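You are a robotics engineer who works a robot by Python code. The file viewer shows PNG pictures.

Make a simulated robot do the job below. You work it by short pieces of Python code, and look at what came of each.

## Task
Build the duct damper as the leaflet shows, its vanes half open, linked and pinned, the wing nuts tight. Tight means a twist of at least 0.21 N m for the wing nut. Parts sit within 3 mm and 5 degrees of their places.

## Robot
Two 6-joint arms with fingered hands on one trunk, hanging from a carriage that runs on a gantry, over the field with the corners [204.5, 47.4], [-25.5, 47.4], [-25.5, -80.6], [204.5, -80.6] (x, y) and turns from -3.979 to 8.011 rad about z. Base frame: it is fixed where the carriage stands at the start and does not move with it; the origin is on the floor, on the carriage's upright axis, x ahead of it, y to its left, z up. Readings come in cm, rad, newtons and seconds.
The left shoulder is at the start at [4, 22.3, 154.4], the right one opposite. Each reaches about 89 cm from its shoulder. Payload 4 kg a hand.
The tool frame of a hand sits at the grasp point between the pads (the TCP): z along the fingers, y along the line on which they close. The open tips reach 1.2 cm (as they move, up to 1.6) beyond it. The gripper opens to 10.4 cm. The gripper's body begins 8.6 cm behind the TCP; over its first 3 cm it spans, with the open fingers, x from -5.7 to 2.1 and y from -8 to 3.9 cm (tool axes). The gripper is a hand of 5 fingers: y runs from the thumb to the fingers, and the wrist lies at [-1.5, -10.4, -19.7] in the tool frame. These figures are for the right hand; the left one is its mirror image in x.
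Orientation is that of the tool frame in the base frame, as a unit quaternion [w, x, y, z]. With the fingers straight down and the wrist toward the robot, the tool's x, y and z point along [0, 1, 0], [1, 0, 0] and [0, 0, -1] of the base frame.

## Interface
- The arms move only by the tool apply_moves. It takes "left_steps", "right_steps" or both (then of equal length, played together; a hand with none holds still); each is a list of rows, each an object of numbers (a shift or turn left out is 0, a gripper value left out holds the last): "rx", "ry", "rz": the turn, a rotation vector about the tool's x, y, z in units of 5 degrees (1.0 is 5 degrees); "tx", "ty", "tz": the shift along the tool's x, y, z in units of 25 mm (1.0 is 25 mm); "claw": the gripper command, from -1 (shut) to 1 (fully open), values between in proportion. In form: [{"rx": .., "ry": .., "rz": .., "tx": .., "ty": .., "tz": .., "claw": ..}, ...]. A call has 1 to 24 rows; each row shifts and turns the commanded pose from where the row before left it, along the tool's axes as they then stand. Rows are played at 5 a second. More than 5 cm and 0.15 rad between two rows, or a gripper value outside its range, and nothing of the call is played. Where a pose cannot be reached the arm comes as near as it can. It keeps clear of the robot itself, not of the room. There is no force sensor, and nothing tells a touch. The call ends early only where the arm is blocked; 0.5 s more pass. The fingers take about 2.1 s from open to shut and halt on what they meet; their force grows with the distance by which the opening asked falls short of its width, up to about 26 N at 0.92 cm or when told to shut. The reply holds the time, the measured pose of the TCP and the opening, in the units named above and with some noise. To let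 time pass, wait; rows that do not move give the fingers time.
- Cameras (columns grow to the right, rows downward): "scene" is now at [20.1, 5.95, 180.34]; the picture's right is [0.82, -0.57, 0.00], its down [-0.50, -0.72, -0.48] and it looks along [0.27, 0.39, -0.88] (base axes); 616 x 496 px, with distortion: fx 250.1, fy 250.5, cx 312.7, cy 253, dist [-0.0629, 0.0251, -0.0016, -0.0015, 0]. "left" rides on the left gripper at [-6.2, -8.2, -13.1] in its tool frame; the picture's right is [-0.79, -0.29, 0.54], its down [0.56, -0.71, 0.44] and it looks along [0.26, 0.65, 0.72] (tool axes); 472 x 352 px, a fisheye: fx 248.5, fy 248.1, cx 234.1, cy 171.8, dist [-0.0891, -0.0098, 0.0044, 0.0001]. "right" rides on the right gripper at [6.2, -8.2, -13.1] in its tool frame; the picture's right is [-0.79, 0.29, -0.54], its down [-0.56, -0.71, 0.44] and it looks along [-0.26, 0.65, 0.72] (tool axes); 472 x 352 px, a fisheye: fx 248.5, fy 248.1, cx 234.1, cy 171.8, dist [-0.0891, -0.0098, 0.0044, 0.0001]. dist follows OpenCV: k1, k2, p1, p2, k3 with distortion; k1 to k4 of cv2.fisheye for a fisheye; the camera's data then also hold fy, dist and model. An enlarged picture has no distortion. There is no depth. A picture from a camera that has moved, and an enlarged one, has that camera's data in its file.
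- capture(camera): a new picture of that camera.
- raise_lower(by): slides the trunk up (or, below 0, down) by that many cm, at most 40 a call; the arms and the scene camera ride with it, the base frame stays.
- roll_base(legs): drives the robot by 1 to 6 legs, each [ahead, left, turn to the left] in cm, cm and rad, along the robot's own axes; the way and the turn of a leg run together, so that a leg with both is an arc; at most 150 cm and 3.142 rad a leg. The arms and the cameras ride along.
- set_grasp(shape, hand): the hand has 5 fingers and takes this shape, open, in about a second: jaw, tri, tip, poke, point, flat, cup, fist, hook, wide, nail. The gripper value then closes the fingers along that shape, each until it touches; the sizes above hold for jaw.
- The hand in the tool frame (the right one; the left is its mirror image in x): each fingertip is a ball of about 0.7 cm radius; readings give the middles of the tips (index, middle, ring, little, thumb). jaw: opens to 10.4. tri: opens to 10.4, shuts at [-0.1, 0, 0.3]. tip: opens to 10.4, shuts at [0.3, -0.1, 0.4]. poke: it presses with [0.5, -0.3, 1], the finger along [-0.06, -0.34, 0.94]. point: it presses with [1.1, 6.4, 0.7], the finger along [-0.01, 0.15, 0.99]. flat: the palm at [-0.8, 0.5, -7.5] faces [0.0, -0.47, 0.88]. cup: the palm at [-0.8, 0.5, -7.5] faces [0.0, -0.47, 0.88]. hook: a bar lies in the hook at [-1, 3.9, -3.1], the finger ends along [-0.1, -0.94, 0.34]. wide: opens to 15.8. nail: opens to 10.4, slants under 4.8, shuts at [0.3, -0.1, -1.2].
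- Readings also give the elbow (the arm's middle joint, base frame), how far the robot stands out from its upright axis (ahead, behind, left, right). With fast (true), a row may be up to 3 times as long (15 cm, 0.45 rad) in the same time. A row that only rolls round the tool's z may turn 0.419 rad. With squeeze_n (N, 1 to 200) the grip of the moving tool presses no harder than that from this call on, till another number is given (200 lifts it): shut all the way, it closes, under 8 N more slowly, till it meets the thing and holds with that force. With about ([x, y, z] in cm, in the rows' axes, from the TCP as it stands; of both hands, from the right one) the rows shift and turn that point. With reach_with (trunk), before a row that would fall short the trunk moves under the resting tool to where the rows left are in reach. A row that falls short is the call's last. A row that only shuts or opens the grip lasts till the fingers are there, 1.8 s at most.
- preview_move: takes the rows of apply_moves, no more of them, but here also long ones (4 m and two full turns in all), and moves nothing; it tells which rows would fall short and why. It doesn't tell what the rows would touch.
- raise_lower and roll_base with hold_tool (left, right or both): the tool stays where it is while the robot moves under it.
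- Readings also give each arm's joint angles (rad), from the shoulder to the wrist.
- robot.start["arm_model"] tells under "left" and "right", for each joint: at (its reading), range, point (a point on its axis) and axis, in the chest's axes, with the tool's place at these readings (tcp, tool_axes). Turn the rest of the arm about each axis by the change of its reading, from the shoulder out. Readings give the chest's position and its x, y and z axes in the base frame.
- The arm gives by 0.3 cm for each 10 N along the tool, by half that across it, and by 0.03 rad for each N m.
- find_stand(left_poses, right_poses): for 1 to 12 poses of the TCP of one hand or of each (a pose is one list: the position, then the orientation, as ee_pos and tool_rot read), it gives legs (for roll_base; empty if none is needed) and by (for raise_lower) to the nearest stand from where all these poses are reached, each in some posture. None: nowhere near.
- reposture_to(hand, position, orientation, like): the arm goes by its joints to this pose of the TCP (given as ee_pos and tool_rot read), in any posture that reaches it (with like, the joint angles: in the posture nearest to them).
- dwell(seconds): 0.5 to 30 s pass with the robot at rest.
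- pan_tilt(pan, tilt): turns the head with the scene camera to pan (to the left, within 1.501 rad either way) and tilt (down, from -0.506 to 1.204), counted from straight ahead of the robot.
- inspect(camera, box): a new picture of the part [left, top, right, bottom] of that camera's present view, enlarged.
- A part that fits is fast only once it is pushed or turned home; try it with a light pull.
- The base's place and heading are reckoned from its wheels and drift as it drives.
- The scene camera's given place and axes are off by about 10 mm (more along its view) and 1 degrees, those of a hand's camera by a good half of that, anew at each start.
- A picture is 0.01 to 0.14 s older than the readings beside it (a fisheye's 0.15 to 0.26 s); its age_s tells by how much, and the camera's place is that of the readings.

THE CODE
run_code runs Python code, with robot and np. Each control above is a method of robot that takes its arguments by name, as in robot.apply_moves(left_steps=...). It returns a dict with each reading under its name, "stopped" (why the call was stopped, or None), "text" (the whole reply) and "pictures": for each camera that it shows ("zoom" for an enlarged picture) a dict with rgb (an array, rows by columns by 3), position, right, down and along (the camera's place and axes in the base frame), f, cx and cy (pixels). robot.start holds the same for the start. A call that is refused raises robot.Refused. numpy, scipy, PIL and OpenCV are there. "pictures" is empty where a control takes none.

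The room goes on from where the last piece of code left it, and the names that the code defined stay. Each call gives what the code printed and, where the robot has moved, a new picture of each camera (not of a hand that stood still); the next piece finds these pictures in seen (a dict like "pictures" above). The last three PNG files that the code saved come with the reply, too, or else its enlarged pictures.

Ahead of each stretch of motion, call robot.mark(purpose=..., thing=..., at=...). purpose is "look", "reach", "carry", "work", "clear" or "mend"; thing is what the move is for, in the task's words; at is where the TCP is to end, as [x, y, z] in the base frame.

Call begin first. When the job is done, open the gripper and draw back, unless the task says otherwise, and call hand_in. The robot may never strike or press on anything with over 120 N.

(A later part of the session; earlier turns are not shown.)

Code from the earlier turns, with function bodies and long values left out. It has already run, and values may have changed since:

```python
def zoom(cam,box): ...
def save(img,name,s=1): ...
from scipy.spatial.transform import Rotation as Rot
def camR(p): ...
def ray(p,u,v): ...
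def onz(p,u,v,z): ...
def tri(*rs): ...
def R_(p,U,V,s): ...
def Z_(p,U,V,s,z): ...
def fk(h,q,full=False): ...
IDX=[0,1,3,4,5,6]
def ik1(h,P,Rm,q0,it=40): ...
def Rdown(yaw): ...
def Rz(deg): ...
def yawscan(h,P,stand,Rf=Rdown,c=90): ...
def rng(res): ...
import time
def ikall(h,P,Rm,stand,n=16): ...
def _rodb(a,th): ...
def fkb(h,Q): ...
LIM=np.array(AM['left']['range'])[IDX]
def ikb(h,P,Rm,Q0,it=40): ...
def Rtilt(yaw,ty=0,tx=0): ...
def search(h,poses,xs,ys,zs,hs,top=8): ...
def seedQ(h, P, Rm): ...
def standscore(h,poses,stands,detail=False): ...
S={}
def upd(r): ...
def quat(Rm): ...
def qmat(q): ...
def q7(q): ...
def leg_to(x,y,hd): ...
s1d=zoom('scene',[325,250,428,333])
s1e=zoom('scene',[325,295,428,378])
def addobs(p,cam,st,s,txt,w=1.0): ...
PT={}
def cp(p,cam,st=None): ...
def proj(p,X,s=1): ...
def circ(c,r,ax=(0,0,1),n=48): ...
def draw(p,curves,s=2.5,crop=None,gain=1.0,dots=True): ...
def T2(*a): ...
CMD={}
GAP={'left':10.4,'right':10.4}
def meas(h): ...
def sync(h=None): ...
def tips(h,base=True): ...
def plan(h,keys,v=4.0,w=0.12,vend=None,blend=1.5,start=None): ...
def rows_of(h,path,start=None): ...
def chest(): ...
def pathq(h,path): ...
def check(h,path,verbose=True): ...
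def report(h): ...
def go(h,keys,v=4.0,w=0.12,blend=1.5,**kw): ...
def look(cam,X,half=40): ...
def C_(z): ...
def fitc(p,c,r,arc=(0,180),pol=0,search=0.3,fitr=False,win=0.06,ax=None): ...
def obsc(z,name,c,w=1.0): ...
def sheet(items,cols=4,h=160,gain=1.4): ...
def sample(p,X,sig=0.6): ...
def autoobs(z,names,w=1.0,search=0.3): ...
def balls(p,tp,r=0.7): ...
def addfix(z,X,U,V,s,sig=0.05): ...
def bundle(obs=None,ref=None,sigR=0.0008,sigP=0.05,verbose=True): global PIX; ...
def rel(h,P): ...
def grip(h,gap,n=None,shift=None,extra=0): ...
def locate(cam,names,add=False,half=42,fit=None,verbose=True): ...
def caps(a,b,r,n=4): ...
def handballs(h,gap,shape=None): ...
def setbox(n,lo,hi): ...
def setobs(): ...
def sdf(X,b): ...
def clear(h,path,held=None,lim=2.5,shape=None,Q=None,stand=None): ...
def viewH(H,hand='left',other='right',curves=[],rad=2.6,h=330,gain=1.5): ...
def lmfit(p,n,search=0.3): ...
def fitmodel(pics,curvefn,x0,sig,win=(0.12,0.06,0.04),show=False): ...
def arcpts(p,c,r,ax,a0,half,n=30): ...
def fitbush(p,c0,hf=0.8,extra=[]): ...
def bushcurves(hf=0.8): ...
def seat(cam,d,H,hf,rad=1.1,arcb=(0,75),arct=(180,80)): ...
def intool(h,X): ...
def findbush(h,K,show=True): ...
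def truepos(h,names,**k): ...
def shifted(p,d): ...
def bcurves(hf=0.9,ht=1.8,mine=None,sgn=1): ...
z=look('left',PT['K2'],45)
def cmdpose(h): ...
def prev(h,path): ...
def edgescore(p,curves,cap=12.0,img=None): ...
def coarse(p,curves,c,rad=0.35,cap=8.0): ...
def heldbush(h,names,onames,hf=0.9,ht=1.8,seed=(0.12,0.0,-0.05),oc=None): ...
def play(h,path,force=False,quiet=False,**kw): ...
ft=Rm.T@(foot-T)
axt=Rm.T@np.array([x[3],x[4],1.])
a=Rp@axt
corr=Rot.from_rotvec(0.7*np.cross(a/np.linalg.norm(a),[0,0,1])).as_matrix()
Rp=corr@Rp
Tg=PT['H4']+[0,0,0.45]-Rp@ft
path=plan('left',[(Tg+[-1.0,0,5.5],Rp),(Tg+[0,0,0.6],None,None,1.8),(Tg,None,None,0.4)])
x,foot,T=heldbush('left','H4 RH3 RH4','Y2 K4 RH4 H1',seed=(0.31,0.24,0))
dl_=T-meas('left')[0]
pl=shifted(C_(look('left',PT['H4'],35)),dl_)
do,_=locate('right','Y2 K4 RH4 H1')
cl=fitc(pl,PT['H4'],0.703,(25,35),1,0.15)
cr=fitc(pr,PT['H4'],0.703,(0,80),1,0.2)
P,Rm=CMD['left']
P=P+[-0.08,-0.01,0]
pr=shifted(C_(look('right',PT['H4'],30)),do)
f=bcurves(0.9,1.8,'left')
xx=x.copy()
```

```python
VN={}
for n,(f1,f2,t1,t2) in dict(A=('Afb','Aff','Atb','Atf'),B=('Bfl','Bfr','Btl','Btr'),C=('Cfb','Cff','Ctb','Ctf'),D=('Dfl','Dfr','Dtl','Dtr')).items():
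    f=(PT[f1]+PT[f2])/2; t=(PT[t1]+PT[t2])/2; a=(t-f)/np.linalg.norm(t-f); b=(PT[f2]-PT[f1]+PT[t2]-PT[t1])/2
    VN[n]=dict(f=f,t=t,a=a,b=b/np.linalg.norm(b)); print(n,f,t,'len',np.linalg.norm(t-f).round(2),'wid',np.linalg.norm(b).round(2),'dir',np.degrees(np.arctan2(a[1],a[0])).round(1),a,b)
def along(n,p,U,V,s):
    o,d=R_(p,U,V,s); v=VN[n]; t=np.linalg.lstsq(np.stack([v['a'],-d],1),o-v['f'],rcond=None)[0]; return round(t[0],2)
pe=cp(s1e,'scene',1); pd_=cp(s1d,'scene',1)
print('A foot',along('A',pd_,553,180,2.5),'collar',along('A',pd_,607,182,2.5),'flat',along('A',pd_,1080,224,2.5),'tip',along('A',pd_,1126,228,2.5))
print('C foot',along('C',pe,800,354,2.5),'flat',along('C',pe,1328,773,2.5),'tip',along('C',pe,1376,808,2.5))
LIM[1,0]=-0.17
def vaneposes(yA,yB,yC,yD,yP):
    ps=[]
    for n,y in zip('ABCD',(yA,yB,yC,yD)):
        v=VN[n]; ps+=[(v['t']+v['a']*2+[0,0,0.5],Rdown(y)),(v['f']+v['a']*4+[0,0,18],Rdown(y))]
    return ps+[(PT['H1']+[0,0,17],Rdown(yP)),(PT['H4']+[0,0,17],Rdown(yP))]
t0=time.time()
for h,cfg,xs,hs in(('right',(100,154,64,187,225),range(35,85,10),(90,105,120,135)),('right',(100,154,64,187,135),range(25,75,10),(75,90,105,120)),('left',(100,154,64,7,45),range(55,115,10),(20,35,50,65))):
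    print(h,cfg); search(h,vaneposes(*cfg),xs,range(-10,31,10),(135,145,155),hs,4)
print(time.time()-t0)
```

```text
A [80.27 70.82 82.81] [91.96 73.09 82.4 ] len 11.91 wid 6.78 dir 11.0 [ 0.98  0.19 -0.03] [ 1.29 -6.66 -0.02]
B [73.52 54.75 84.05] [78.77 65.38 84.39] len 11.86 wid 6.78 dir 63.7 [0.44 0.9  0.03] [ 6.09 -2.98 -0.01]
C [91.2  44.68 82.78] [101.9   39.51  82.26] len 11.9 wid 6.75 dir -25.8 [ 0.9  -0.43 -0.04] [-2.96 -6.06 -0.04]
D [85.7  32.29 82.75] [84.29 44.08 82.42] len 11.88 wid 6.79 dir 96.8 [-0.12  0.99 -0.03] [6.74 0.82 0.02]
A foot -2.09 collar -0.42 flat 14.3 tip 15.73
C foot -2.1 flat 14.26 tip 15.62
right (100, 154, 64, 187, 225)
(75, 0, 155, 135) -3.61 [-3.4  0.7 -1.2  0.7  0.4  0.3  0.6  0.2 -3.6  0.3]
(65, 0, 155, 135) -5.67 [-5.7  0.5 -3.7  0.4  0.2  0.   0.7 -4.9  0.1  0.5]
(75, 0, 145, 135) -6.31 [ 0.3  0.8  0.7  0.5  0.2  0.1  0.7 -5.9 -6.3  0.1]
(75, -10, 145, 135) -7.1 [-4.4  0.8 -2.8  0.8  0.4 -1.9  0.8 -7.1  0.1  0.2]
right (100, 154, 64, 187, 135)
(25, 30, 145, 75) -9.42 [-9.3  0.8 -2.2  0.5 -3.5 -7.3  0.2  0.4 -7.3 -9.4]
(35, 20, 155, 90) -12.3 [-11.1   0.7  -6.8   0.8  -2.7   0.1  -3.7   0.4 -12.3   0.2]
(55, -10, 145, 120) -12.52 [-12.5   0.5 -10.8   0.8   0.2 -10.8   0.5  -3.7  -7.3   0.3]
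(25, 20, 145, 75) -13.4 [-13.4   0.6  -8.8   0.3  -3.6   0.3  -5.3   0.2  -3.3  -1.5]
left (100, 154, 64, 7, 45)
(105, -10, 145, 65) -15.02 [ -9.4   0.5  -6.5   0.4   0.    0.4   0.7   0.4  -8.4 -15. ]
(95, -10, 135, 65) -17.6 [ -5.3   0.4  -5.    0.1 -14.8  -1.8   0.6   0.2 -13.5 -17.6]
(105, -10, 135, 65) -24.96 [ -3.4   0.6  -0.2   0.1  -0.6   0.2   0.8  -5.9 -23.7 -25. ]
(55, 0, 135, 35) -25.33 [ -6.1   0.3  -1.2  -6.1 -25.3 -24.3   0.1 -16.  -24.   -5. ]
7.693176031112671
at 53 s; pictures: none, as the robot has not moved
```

```python
search('right',vaneposes(100,154,64,187,225),range(64,83,3),range(-6,10,3),(146,150,154),(128,134,140,146),8)
for zc in(142.4,136):
  st=(70.0,-16.5,zc,71.44)
  for y in(200,230,255,270):
    print(zc,y,[np.round(q[IDX],2).tolist() for q in ikall('left',PT['H1']+[0,0,1.5],Rtilt(y,0,-4),st)])
  print('lean',[np.round(q[IDX],2).tolist() for q in ikall('left',PT['H1']+[0,0,1.5],Rtilt(90,28,0),st)])
print(Rtilt(90,28,0))
```

```text
(82, 0, 150, 146) 0.01 [0.1 0.8 0.5 0.5 0.3 0.2 0.5 0.  0.1 0.4]
(82, 3, 154, 146) -0.02 [-0.   0.7  0.4  0.6  0.3  0.3  0.5  0.1  0.   0.4]
(79, 3, 154, 146) -0.03 [-0.   0.7  0.4  0.5  0.3  0.2  0.5  0.   0.   0.5]
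(82, -3, 150, 140) -0.44 [-0.4  0.8  0.4  0.7  0.4  0.3  0.7  0.2  0.   0.2]
(79, -3, 150, 140) -0.6 [-0.6  0.8  0.5  0.7  0.4  0.3  0.7  0.   0.   0.3]
(82, 0, 154, 146) -0.65 [-0.6  0.7  0.4  0.6  0.4  0.3  0.5  0.2  0.1  0.4]
(82, 3, 150, 146) -0.68 [ 0.2  0.7  0.4  0.5  0.3  0.2  0.5  0.  -0.7  0.3]
(79, 0, 154, 146) -1.01 [-1.   0.6  0.4  0.5  0.4  0.2  0.5  0.   0.1  0.5]
142.4 200 [[0.45, 0.06, 0.84, -0.51, -1.74, 2.24], [0.43, 0.26, 1.05, 2.75, 1.86, -1.1]]
142.4 230 [[0.72, 0.11, 0.42, -0.23, -1.78, 2.7]]
142.4 255 []
142.4 270 []
lean [[0.0, 0.07, 1.39, -0.65, -0.96, 0.44], [-0.01, 0.35, 1.59, 2.84, 1.12, -2.82]]
136 200 [[0.41, 0.06, 1.11, -0.54, -1.93, 2.12]]
136 230 []
136 255 []
136 270 []
lean [[-0.01, 0.08, 1.62, -0.57, -1.14, 0.29]]
[[-0.88  0.   -0.47]
 [ 0.    1.    0.  ]
 [ 0.47  0.   -0.88]]
at 53 s; pictures: none, as the robot has not moved
```

```python
robot.mark(purpose='clear',thing='black bush 3',at=[55,29,96])
P,Rm=CMD['left']
path=[(P+[0,0,0.03],Rm,2.8),(P+[-0.05,0,0.7],Rm,2.8)]
path+=plan('left',[(P+[-0.6,0,4],None,2.8,2.5),(P+[-4,-3,9],Rtilt(80,6,-4),2.8),((54,28,95),Rtilt(88,16,-4),2.8)],start=path[-1][:2])
GAP['left']=2.8; clear('left',path,lim=1.2); GAP['left']=0
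play('left',path)
upd(robot.set_grasp(shape='tip',hand='left')); GAP['left']=10.4; print(S['left_fingertips'])
z=look('scene',PT['H3'],45); save(draw(C_(z),[circ(PT['H%d'%i]+[0,0,.87],1.1,n=20) for i in(2,3,4)],1.6),'a.png')
do,_=locate('right','Y2 K4 RH4 H1')
for i in(2,3,4): seat('right',do,PT['H%d'%i],0.85,arct=(180,50),arcb=(0,50))
```

```text
clear {'fingers-postR': (0.7, 0), 'fingers-frame': (0.2, 0), 'fingers-tray': (0.9, 0), 'thumb-frame': (0.1, 0), 'thumb-tray': (0.8, 0), 'palm-postR': (1.0, 0)}
["left hand would fall short: row 6, 7 (row 6: the arm would meet the robot's body; short by 1.2 cm and 0.035 rad; the last pose is in reach with the trunk moved by 5.0 cm; with reach_with the robot looks for a place from which the rows are in reach)"]
rows 10 err 0.01 margins [ 0.85 -0.08  0.48  2.25  0.93  2.85] min|q6| 0.84 max dq [0.09 0.04 0.13 0.12 0.06 0.03] end q [-0.3  -0.25  2.03 -0.62 -1.05  0.15]
Traceback (most recent call last):
  File "code57", line 7, in <module>
    play('left',path)
    ~~~~^^^^^^^^^^^^^
  File "code52", line 7, in play
    if t!=['every row is in reach']: print(t); check(h,path); raise RuntimeError('path not reachable')
                                                              ^^^^^^^^^^^^^^^^^^^^^^^^^^^^^^^^^^^^^^^^
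RuntimeError: path not reachable
at 53 s; pictures: scene
```

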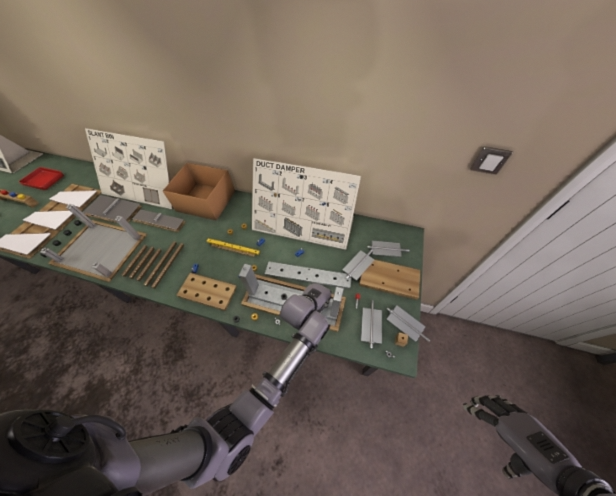

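```python
path=[(P+[0,0,0.03],Rm,2.8),(P+[-0.05,0,0.7],Rm,2.8)]
path+=plan('left',[(P+[-0.7,0,3.5],None,2.8,2.5),(P+[-8,-3,7],Rtilt(74,0,-4),2.8),((48,30,93),Rtilt(82,8,-4),2.8),((41,27,92),Rtilt(85,20,-2),2.8)],start=path[-1][:2])
GAP['left']=2.8; clear('left',path,lim=1.5); GAP['left']=0; check('left',path)
print(standscore('left',[(PT['K4'],Rtilt(85,25,-2)),(PT['H1']+[0,0,1.5],Rtilt(85,25,-2)),((46,32,90),Rtilt(85,25,-2))],[(70,-16.5,142.4,71.44)],True)[:2])
play('left',path)
upd(robot.set_grasp(shape='tip',hand='left')); GAP['left']=10.4; print(S['left_fingertips'])
z=look('scene',PT['H3'],45); save(draw(C_(z),[circ(PT['H%d'%i]+[0,0,.87],1.1,n=20) for i in(2,3,4)],1.6),'a.png')
do,_=locate('right','Y2 K4 RH4 H1')
for i in(2,3,4): seat('right',do,PT['H%d'%i],0.85,arct=(180,50),arcb=(0,50))
```

```text
clear {'fingers-postR': (0.7, 0), 'fingers-frame': (0.2, 0), 'fingers-tray': (0.9, 0), 'thumb-frame': (0.1, 0), 'thumb-tray': (0.8, 0), 'palm-postR': (1.0, 0)}
rows 13 err 0.01 margins [0.66 0.01 0.46 2.51 0.95 2.59] min|q6| 0.84 max dq [0.09 0.07 0.12 0.09 0.05 0.09] end q [-0.49  0.27  2.02 -0.35 -1.01  0.42]
(array([[0.39, 0.28, 0.22]]), array([[[-0.44,  0.22,  1.68, -0.56, -0.76,  0.55],
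        [-0.05,  0.11,  1.46, -0.54, -0.87,  0.36],
        [-0.26,  0.05,  1.81, -0.55, -0.99,  0.28]]]))
left t 56.7 P [41.07 27.22 92.04] dP [0.07 0.22 0.04] dR [-0.02 -0.2  -0.24] gap 2.64 chest z 142.44
[[-1.18, 5.75, 0.32], [1.05, -0.44, -4.35], [2.53, -0.75, -5.52], [4.28, -0.95, -6.1], [0.03, -5.89, 0.18]]
locate right [ 0.04 -0.01 -0.03] sd [0.06 0.05 0.04] res {'Y2': 0.004, 'K4': 0.046, 'RH4': 0.055, 'H1': 0.011}
right top (height, side error) (0.86, 0.03) lower edge (0.03, 0.03)
right top (height, side error) (0.84, 0.06) lower edge (0.01, 0.06)
right top (height, side error) (0.84, 0.09) lower edge (0.02, 0.09)
at 58 s; pictures: scene, left, a.png
```

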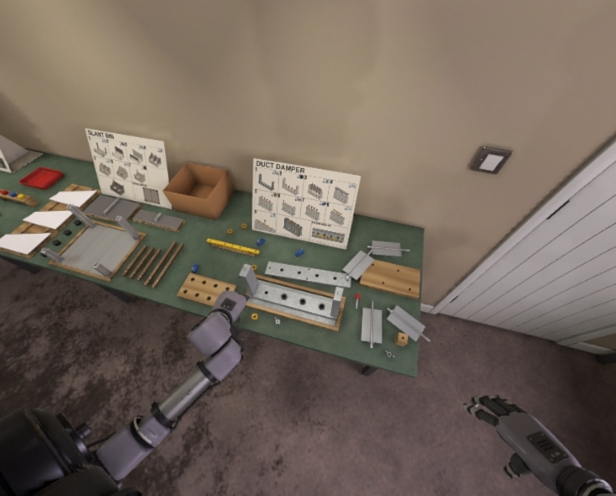

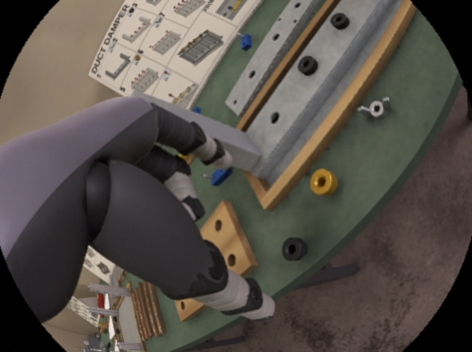

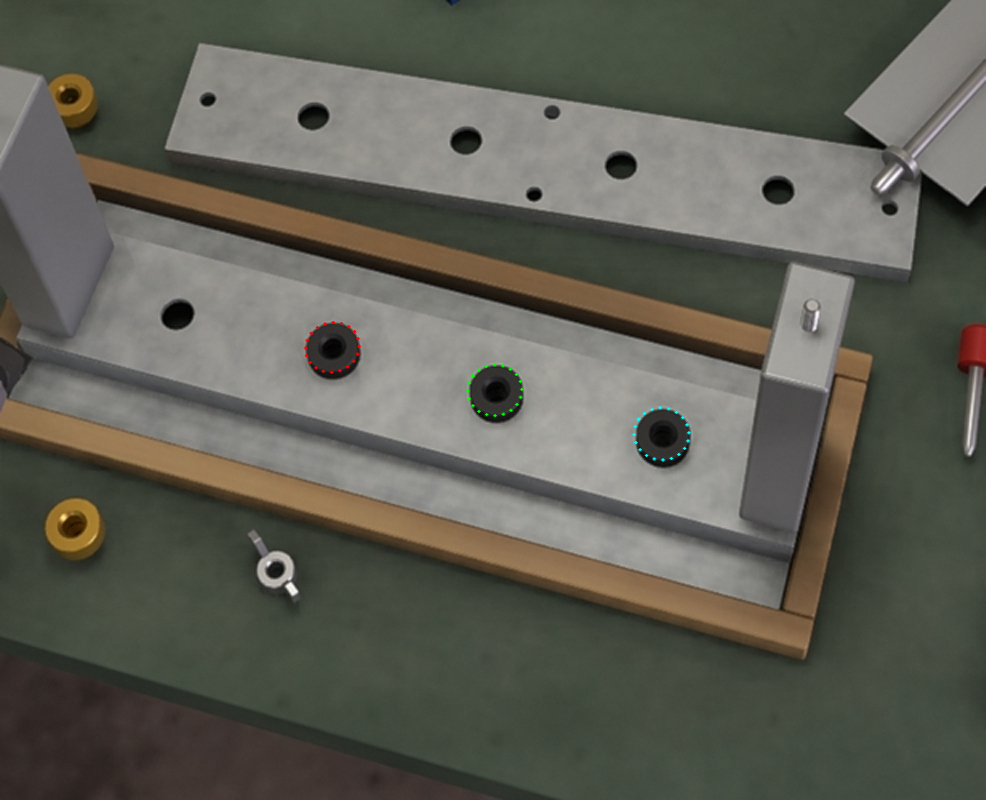

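```python
for i in(1,2,3,4): PT['T%d'%i]=PT['H%d'%i]+[0,0,0.85]
def pinchframe(ti,tt):
    y=np.array(ti,float)-np.array(tt,float); y/=np.linalg.norm(y); x=np.cross(y,[0,0,1.]); x/=np.linalg.norm(x); return np.array([x,y,np.cross(x,y)]).T
Fp=pinchframe((-0.65,1.6,0.4),(0,-1.7,0.3)); mid=np.array([-0.33,-0.05,0.35])
Rg=Rtilt(80,25,0)@Fp.T
K=PT['K4']; Gc=np.array([K[0],K[1],83.70-0.38]); G=Gc-Rg@mid
pa=[(PT['H1']+[0,0,1.0+dz]-Rg@mid,Rg,3.0) for dz in(0,2,5)]; clear('left',pa,lim=2)
robot.mark(purpose='reach',thing='black bush 4',at=[float(a) for a in G])
path=plan('left',[(G+[0.3,0,4.5],Rg,3.6,2),(G+[0,0,2.2],None,None,0.8)]); clear('left',path); play('left',path); print(S['left_fingertips'])
T,d=truepos('left','K4 Y2 H1 T2',add=False)
z=look('left',K,60); save(draw(shifted(C_(z),d),[circ(K,1.1)]+balls(C_(z),tips('left')[[0,4]]+d),1.5,gain=1.4),'a.png')
```

```text
clear {'fingers-postL': (0.0, 0), 'fingers-frame': (0.2, 0), 'fingers-tray': (0.9, 0), 'thumb-frame': (0.1, 0), 'thumb-tray': (0.8, 0), 'palm-postL': (1.9, 0)}
clear {}
left t 60.1 P [38.81 27.26 85.83] dP [ 0.12  0.07 -0.15] dR [-0.17 -0.1  -0.27] gap 3.34 chest z 142.44
[[-0.87, 2.22, 0.38], [1.04, -0.48, -4.69], [2.53, -0.75, -5.52], [4.16, -1.03, -6.21], [0.04, -2.54, 0.28]]
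locate left [-0.09 -0.02  0.11] sd [0.01 0.02 0.02] res {'K4': 0.002, 'Y2': 0.007, 'H1': 0.037, 'T2': 0.022}
true [38.72 27.24 85.94] true-cmd [ 0.04  0.05 -0.04]
at 60 s; pictures: scene, left, a.png
```

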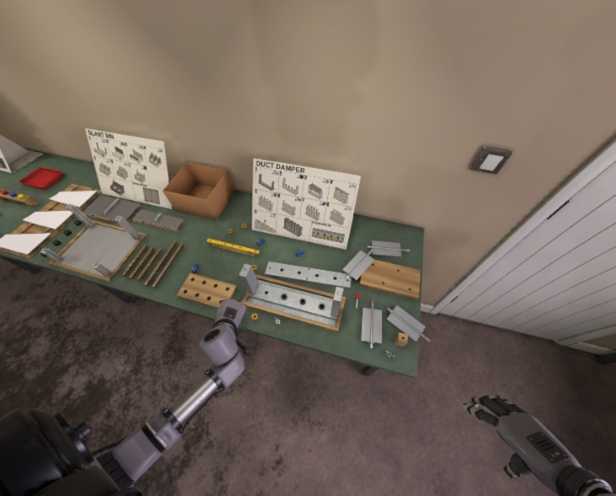

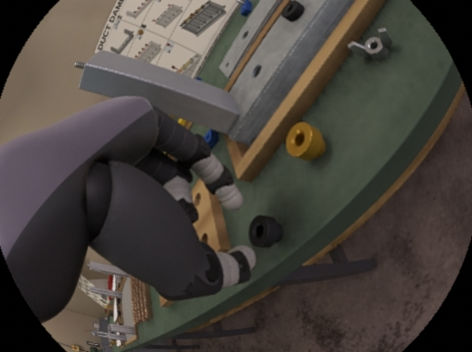

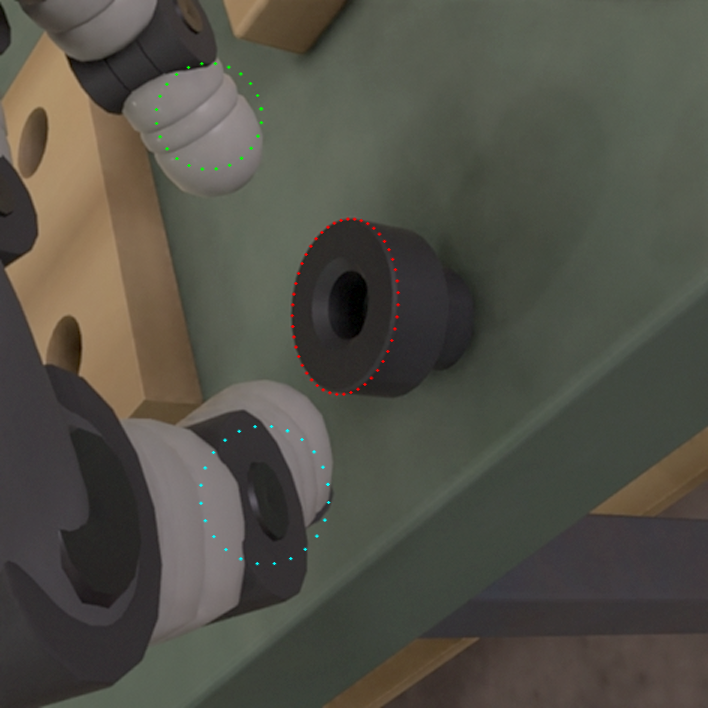

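```python
def tipsnow(h):
    r=robot.preview_move(**{h+'_steps':[{'tz':0}]}); F=np.array(r[h+' fingertips at the last pose, as now bent (base frame)']); return (F-CMD[h][0])@CMD[h][1]
print(tipsnow('left'))
for yw,ln in((80,30),(70,28),(70,32),(60,30)):
    R2=Rtilt(yw,ln,0)@Fp.T; print(yw,ln,end=' '); clear('left',[(PT['H1']+[0,0,1.0+dz]-R2@mid,R2,3.0) for dz in(0,2,5)],lim=2)
```

```text
[[-0.84  2.35  0.43]
 [ 1.   -0.38 -4.7 ]
 [ 2.55 -0.64 -5.46]
 [ 4.19 -0.91 -6.19]
 [ 0.02 -2.44  0.35]]
80 30 clear {'fingers-postL': (0.6, 0), 'fingers-frame': (0.2, 0), 'fingers-tray': (0.9, 0), 'thumb-frame': (0.1, 0), 'thumb-tray': (0.8, 0)}
70 28 clear {'fingers-postL': (0.7, 0), 'fingers-frame': (0.2, 0), 'fingers-tray': (0.9, 0), 'thumb-frame': (0.1, 0), 'thumb-tray': (0.8, 0)}
70 32 clear {'fingers-postL': (1.1, 0), 'fingers-frame': (0.2, 0), 'fingers-tray': (0.9, 0), 'thumb-frame': (0.1, 0), 'thumb-tray': (0.8, 0)}
60 30 clear {'fingers-postL': (1.2, 0), 'fingers-frame': (0.2, 0), 'fingers-tray': (0.9, 0), 'thumb-postL': (1.9, 0), 'thumb-frame': (0.1, 0), 'thumb-tray': (0.8, 0)}
at 60 s; pictures: scene
```

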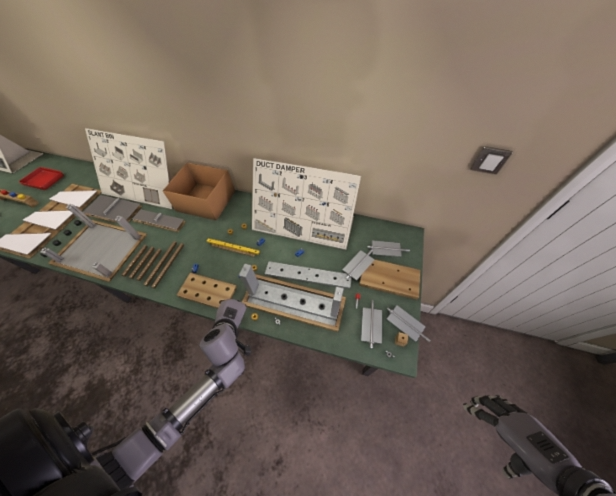

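```python
z=look('left',K,60); print(z['age_s']); save(draw(shifted(C_(z),d),[circ(K,1.1)]+balls(shifted(C_(z),d),tips('left')[[0,4]]+d),1.5,gain=1.4),'a.png')
z=look('right',Gc+[0,0,1.5],30); save(sheet([(C_(z),balls(C_(z),tips('left')[[0,4]]+d),Gc+[0,0,1.5],4)],1,300),'b.png')
```

```text
0.21
at 60 s; pictures: a.png, b.png
```

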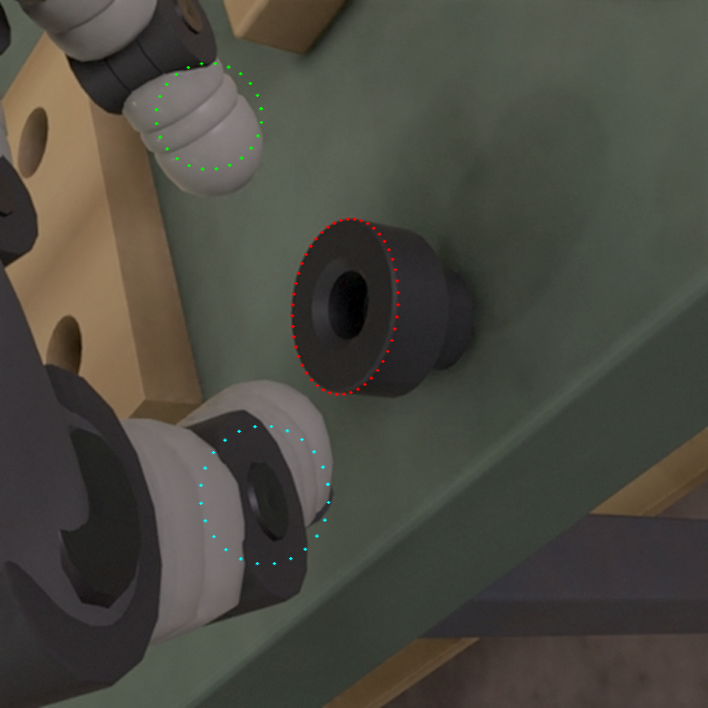

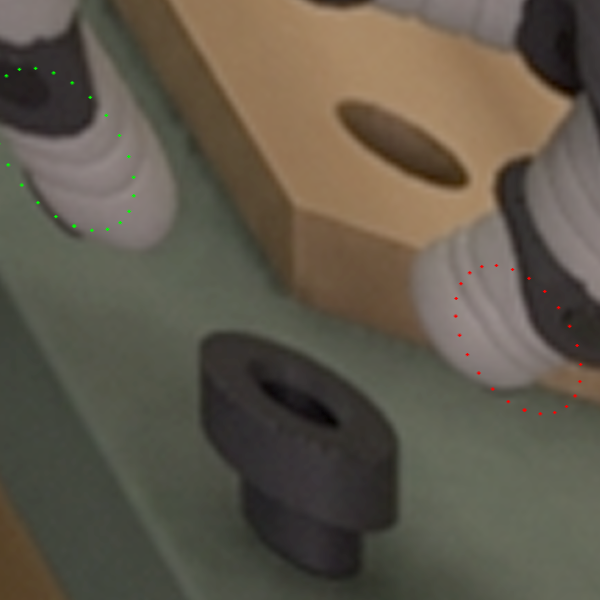

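```python
Rg=Rtilt(70,31,0)@Fp.T; G=Gc-Rg@mid
path=plan('left',[(G+[0,0,1.5],Rg,4.3,1)],w=0.07,blend=0); play('left',path); print(S['left_fingertips'])
T,d=truepos('left','K4 Y2 H1 T2',add=False)
z=look('left',K,60); a=draw(shifted(C_(z),d),[circ(K,1.1)]+balls(shifted(C_(z),d),tips('left')[[0,4]]+d),1.3,gain=1.4)
z=look('right',Gc+[0,0,1.5],30); b=sheet([(C_(z),balls(C_(z),tips('left')[[0,4]]+d),Gc+[0,0,1.5],4)],1,307); save(np.hstack([a,b]),'a.png')
```

```text
left t 61.1 P [38.84 27.31 85.27] dP [ 0.1   0.11 -0.02] dR [-0.14 -0.02 -0.28] gap 4.18 chest z 142.44
[[-0.81, 2.85, 0.47], [1.04, -0.48, -4.69], [2.53, -0.75, -5.52], [4.16, -1.03, -6.21], [0.01, -2.87, 0.33]]
locate left [-0.12 -0.02  0.02] sd [0.01 0.03 0.02] res {'K4': 0.046, 'Y2': 0.079, 'H1': 0.086, 'T2': 0.036}
true [38.72 27.29 85.29] true-cmd [-0.01  0.09 -0.  ]
at 61 s; pictures: scene, left, a.png
```

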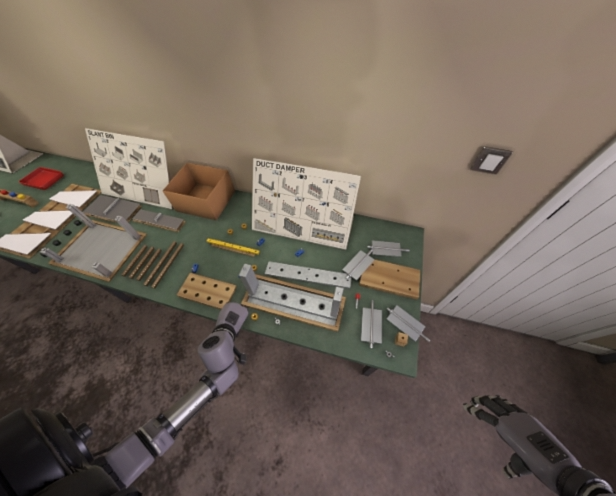

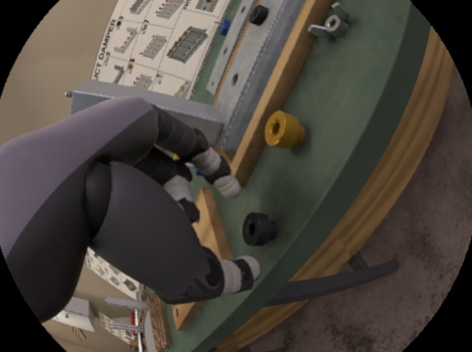

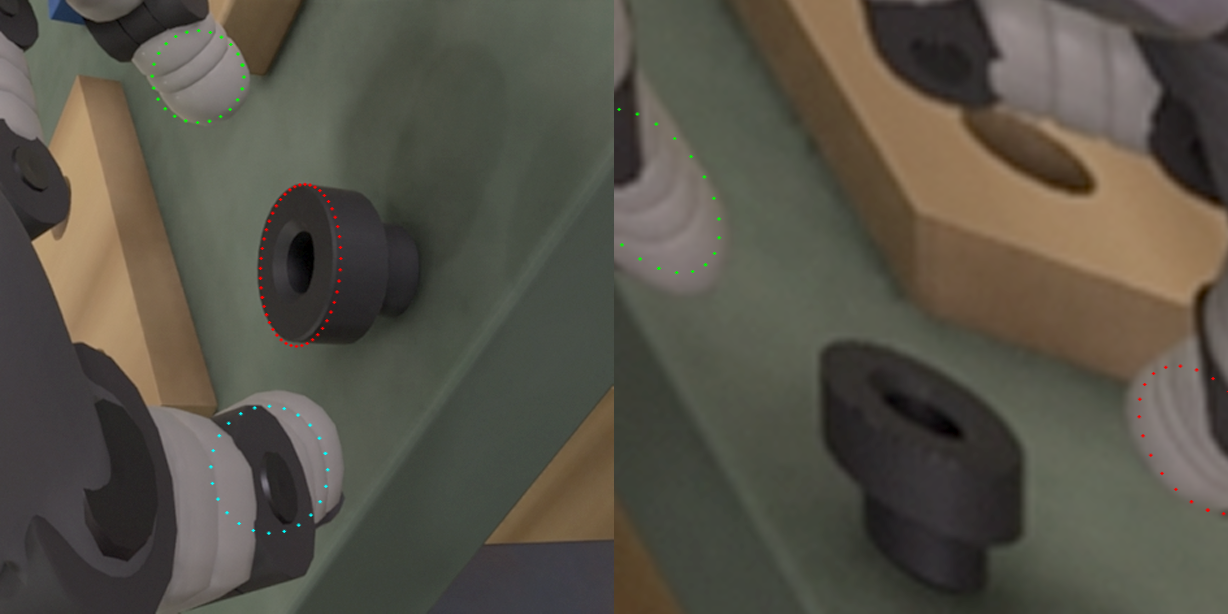

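```python
G=G-[0,0.07,0]
go('left',[(G,None,None,0.7)],blend=0,quiet=True); grip('left',0,10)
z=look('left',K,45); a=draw(C_(z),[circ(K-d,1.1)],1.3,gain=1.5)
z=look('right',Gc,30); b=sheet([(C_(z),[circ(K,1.1)],Gc,3)],1,307); save(np.hstack([a,b]),'a.png')
```

```text
left t 63.6 P [38.66 27.15 83.71] dP [-0.08  0.02 -0.08] dR [-0.13 -0.17 -0.17] gap 1.9 chest z 142.44
[[-0.71, 1.21, 0.43], [0.95, -0.39, -4.88], [2.61, -0.72, -5.63], [4.2, -0.98, -6.4], [0.15, -1.77, 0.23]]
at 64 s; pictures: scene, left, a.png
```

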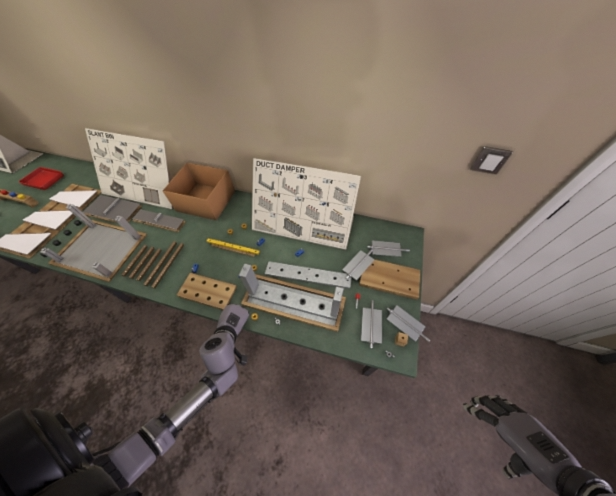

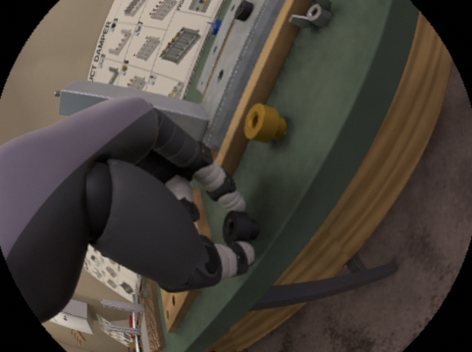

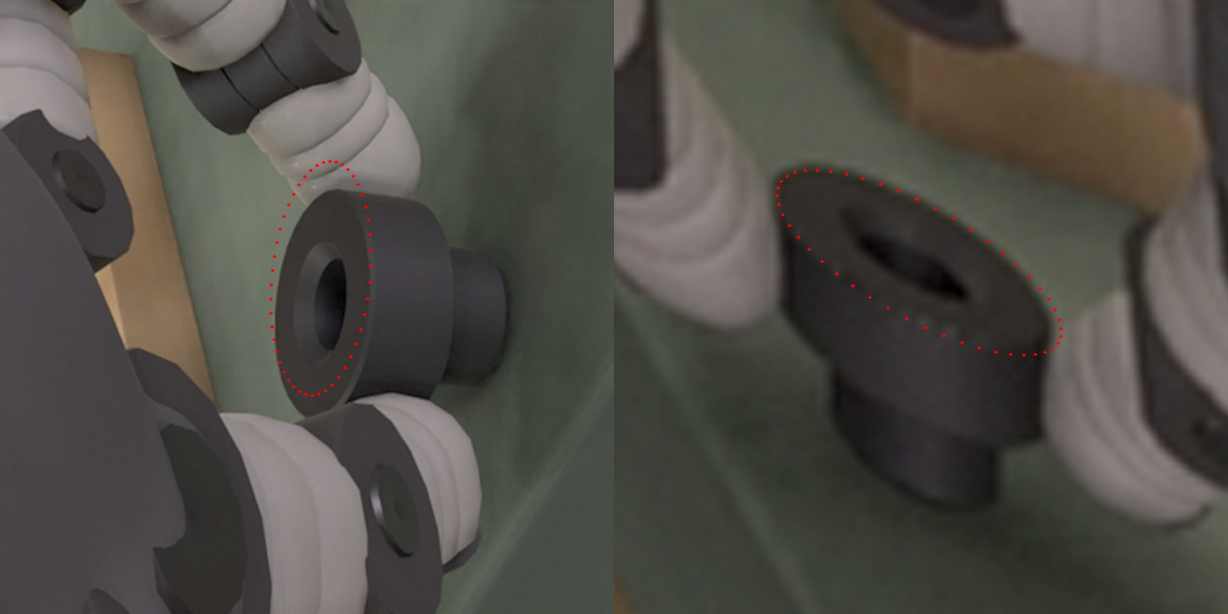

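```python
P,Rm=CMD['left']; off=np.array([K[0]-0.03,K[1]-0.08,81.9])-P
Tg=PT['H1']+[0,0,0.45]-off
robot.mark(purpose='carry',thing='black bush 4',at=[float(Tg[0]),float(Tg[1]),85.4])
path=plan('left',[(P+[0,0,2.5],None,None,1.2),(P+[2,0.5,5],None,None,2.5),((47.3,31,89),None,None,3),((47,38.5,88.6),None,None,2.5),(Tg+[0,0,0.7],None,None,1.2),(Tg,None,None,0.4)])
clear('left',[(p,r,2.) for p,r,g in path],lim=1.6); play('left',path)
def bcurves2(hf=0.9,ht=1.8):
    def f(x,p):
        c=x[:3]; ax=np.array([x[3],x[4],1.]); ax/=np.linalg.norm(ax)
        return [(arcpts(p,c-0.05*ax,1.1,ax,180,45,20),0),(arcpts(p,c,0.565,ax,0,180,30),0),(arcpts(p,c-(hf-0.05)*ax,1.1,ax,0,50),0),(arcpts(p,c-(ht-0.1)*ax,0.67,ax,0,75),0)]+[(np.array([arcpts(p,c-t*ax,0.67,ax,a,0,1)[0] for t in np.linspace(hf+0.55,ht-0.15,8)]),0) for a in(90,-90)]
    return f
def heldbush2(h,names,onames,c0,hf=0.9,ht=1.8,oc=None,f=None):
    o=oc or('right' if h=='left' else 'left'); T,d=truepos(h,names); c0=c0+T-CMD[h][0]
    p=shifted(C_(look(h,c0-d-[0,0,1],48)),d); f=f or bcurves2(hf,ht); x=np.r_[c0,0,0]; x[:3]+=coarse(p,f(x,p),c0)
    x,s_,e=fitmodel([p],f,x,[.1,.1,.1,.08,.08],win=(0.07,0.04,0.03)); pics=[p]
    do,_=locate(o,onames); q=shifted(C_(look(o,c0,30)),do); pics.append(q)
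    x,s_,e=fitmodel(pics,f,x,[.2,.2,.2,.08,.08],win=(0.12,0.07,0.04))
    ax=np.array([x[3],x[4],1.]); foot=x[:3]-ht*ax/np.linalg.norm(ax)
    print('top',x[:3],'tilt',np.degrees(x[3:]),'foot',foot,round(e,2))
    return x,foot,pics,f
x,foot,pics,f=heldbush2('left','H1 T2 Y2','Y2 RH4 T2 T3',Tg+off+[0,0,1.8]); print(PT['H1'])
save(sheet([(q,[c for c,_ in f(x,q)]+[circ(PT['H1'],.703)],x[:3]-[0,0,1.3],2.6) for q in pics],2,340,1.7),'a.png')
```

```text
clear {'fingers-bench': (1.1, 0), 'thumb-bench': (1.1, 0), 'fingers-postL': (1.1, 13), 'thumb-frame': (1.0, 13), 'fingers-frame': (1.0, 13)}
left t 66.9 P [45.56 39.26 86.36] dP [ 0.11  0.02 -0.11] dR [-0.05 -0.28 -0.32] gap 1.86 chest z 142.44
locate left [-0.04 -0.03  0.14] sd [0.02 0.02 0.02] res {'H1': 0.03, 'T2': 0.021, 'Y2': 0.011}
true [45.52 39.23 86.5 ] true-cmd [ 0.07 -0.02  0.02]
locate right [ 0.01 -0.04 -0.04] sd [0.06 0.05 0.05] res {'Y2': 0.026, 'RH4': 0.053, 'T2': 0.015, 'T3': 0.058}
top [45.71 39.09 86.54] tilt [ 0.29 -0.75] foot [45.7  39.11 84.74] 0.46
[45.53 39.22 84.13]
at 67 s; pictures: scene, left, a.png
```

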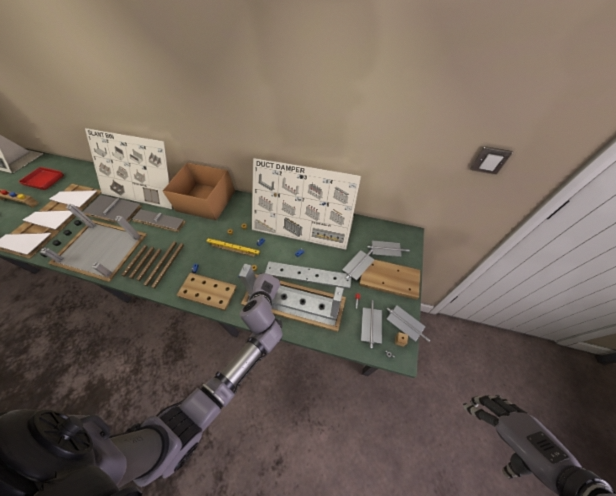

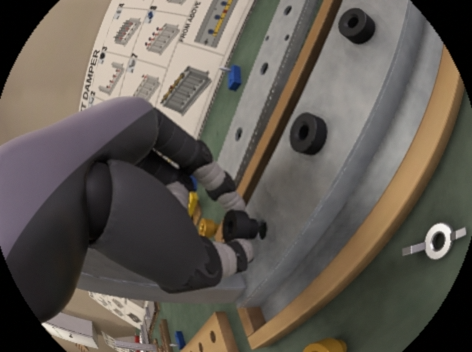

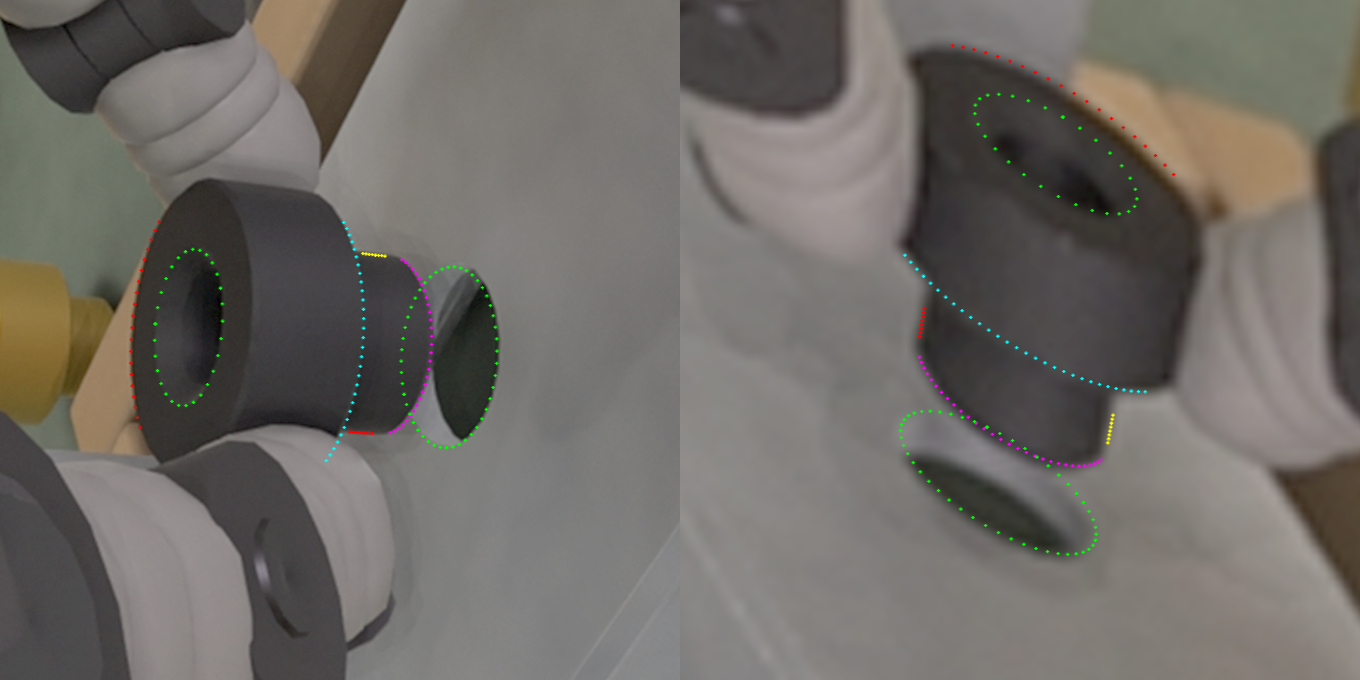

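```python
v=foot-pics[0]['position']; f2=foot+v*(84.62-foot[2])/v[2]; print(f2, v/np.linalg.norm(v))
ds,_=locate('scene','T2 T3 T4 Y2 RH2'); q=shifted(C_(look('scene',foot,30)),ds)
save(np.hstack([sheet([(q,[circ(g+[0,0,1.75],1.1),circ(g+[0,0,0.95],1.1)],foot+[0,0,1],2.4)],1,300,1.6) for g in(foot,f2)]),'a.png')
```

```text
[45.57 39.25 84.62] [-0.58  0.63 -0.51]
poor Y2 0.042 0.5333333333333333
locate scene [-0.05  0.01 -0.  ] sd [0.03 0.05 0.09] res {'T2': 0.039, 'T3': 0.013, 'T4': 0.05, 'RH2': 0.01}
at 67 s; pictures: a.png
```

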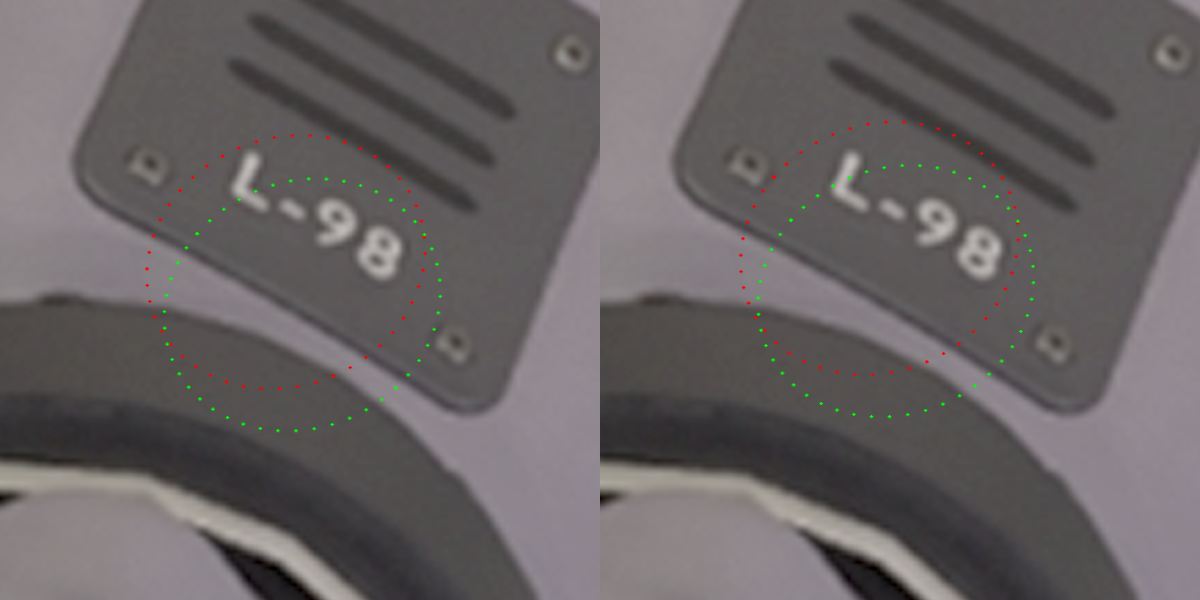

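```python
P,Rm=CMD['left']; P=P+[-0.07,0.01,0]
play('left',[(P+[0,0,-0.2],Rm,None),(P+[0,0,-0.48],Rm,None)])
T,d=truepos('left','T2 T3 Y2')
pl=shifted(C_(look('left',PT['H1'],30)),d); pr=shifted(C_(look('right',PT['H1'],30)),do)
save(sheet([(q,[circ(PT['H1'],0.703,n=24)],PT['H1']+[0,0,.3],1.5) for q in(pl,pr)],2,320,1.9),'a.png')
```

```text
left t 67.7 P [45.47 39.27 86.01] dP [0.09 0.02 0.02] dR [ 0.08 -0.15 -0.35] gap 1.86 chest z 142.44
locate left [-0.07 -0.1   0.06] sd [0.01 0.01 0.01] res {'T2': 0.016, 'T3': 0.009, 'Y2': 0.016}
true [45.4  39.17 86.07] true-cmd [ 0.01 -0.08  0.08]
at 68 s; pictures: scene, left, a.png
```

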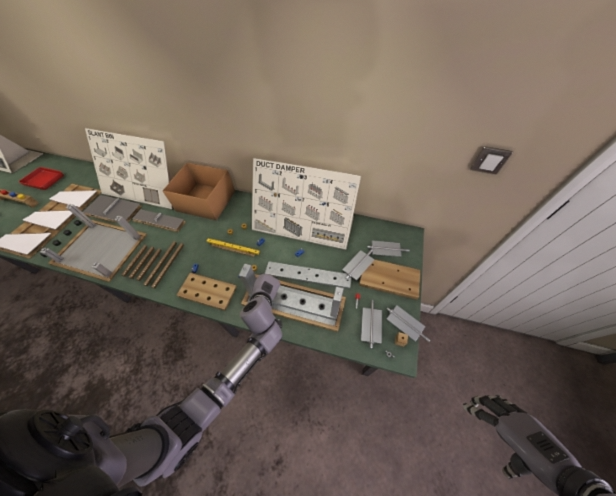

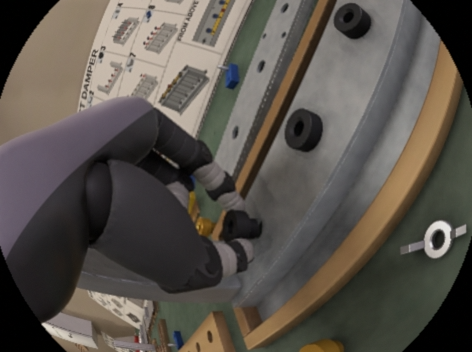

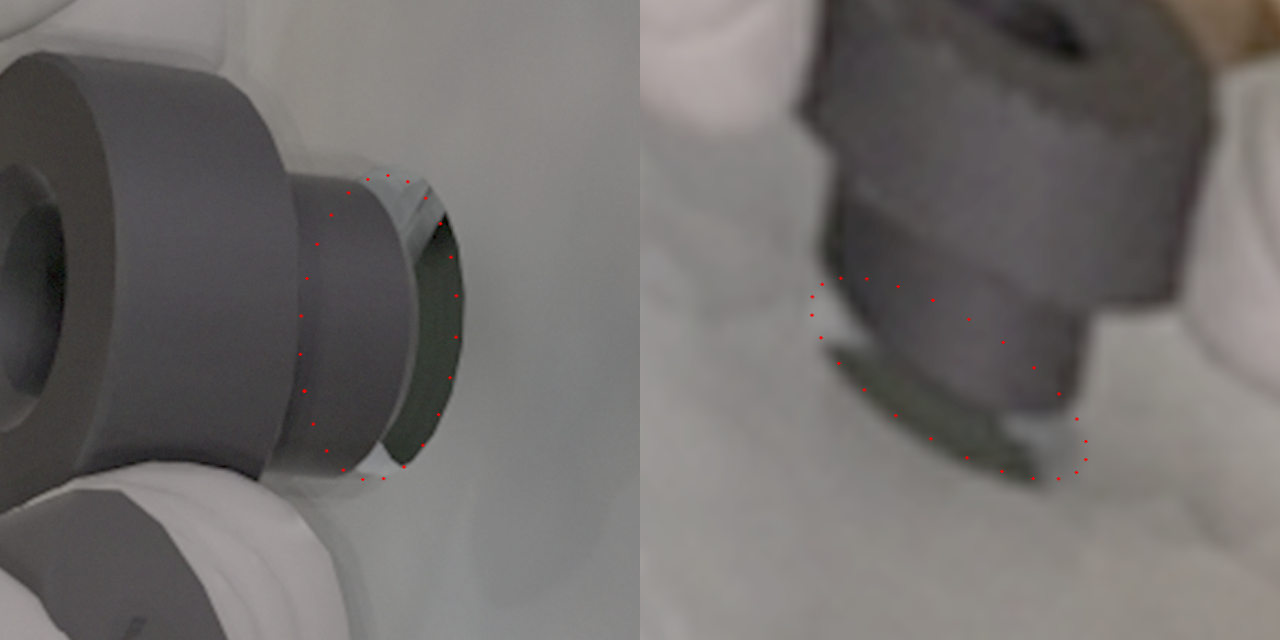

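```python
P,Rm=CMD['left']; P=P+[0.03,0.0,0]
play('left',[(P+[0,0,-0.25],Rm,None),(P+[0,0,-0.55],Rm,None)])
T,d=truepos('left','T2 T3 Y2')
pl=shifted(C_(look('left',PT['H1'],30)),d); pr=shifted(C_(look('right',PT['H1'],30)),do)
save(sheet([(q,[circ(PT['H1'],0.703,n=24)],PT['H1']+[0,0,.3],1.8) for q in(pl,pr)],2,250,1.9),'a.png')
```

```text
left t 68.4 P [45.53 39.27 85.52] dP [0.12 0.02 0.08] dR [-0.01 -0.15 -0.21] gap 1.84 chest z 142.45
locate left [ 0.   -0.06 -0.13] sd [0.01 0.01 0.01] res {'T2': 0.012, 'T3': 0.01, 'Y2': 0.006}
true [45.53 39.21 85.39] true-cmd [ 0.12 -0.05 -0.05]
at 68 s; pictures: scene, left, a.png
```

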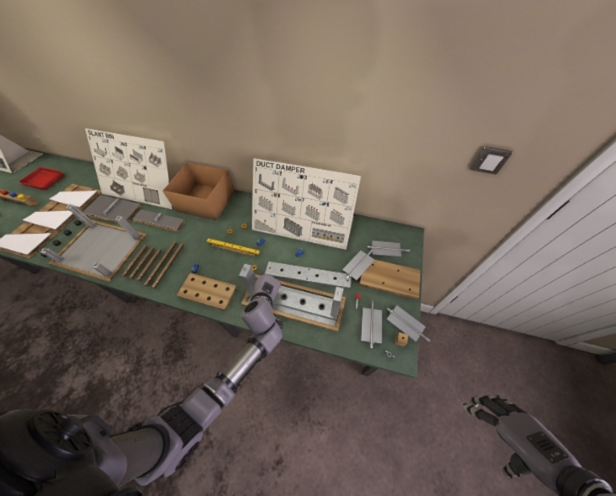

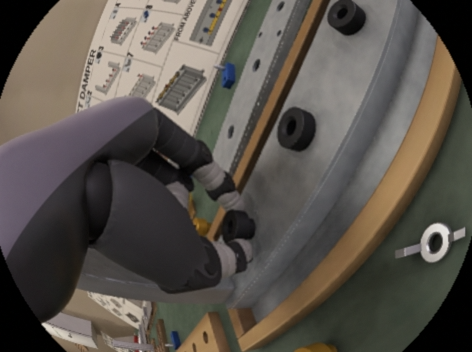

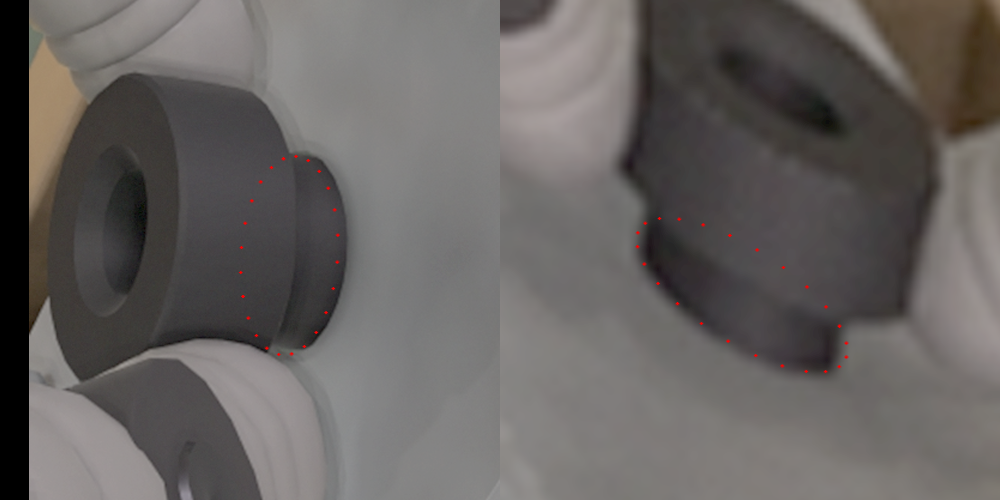

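```python
C0,H0=chest(); hd=np.degrees(np.arctan2(H0[1,0],H0[0,0]))
Pi=C0+H0@np.array([37,28,-48.]); Ri=Rtilt(hd-60,0,-20); print(Pi)
robot.mark(purpose='clear',thing='black bush 4',at=[float(a) for a in Pi])
P,Rm=CMD['left']
path=[(P+[0,0,0.03],Rm,3.0),(P+[0.05,0,0.7],Rm,3.0)]
path+=plan('left',[(P+[1.0,0,3.2],None,3.0,2.5),(P+[6,-6,7],Rtilt(60,22,-5),3.0),(Pi,Ri,3.0)],start=path[-1][:2])
clear('left',path,lim=2); check('left',path)
play('left',path)
do,_=locate('right','Y2 RH4 T3 T2')
it=[seat('right',do,PT['H%d'%i],0.85,arct=(180,50),arcb=(0,50)) for i in(1,)]; save(sheet(it,1,200),'a.png')
```

```text
[55.22 27.52 94.46]
clear {'fingers-postL': (1.0, 0), 'fingers-frame': (0.1, 0), 'fingers-tray': (0.8, 0), 'thumb-frame': (-0.1, 0), 'thumb-tray': (0.6, 0)}
rows 18 err 0.01 margins [0.76 0.24 0.42 1.34 1.08 1.91] min|q6| 0.69 max dq [0.05 0.09 0.13 0.2  0.05 0.18] end q [-0.32  0.72  1.97  1.52 -0.93 -1.09]
left t 73.3 P [55.38 27.72 94.53] dP [0.16 0.2  0.07] dR [-0.09 -0.07 -0.18] gap 3.03 chest z 142.44
locate right [ 0.03 -0.05 -0.06] sd [0.06 0.05 0.05] res {'Y2': 0.01, 'RH4': 0.044, 'T3': 0.035, 'T2': 0.009}
right top (height, side error) (0.84, 0.0) lower edge (0.01, 0.02)
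at 73 s; pictures: scene, left, a.png
```

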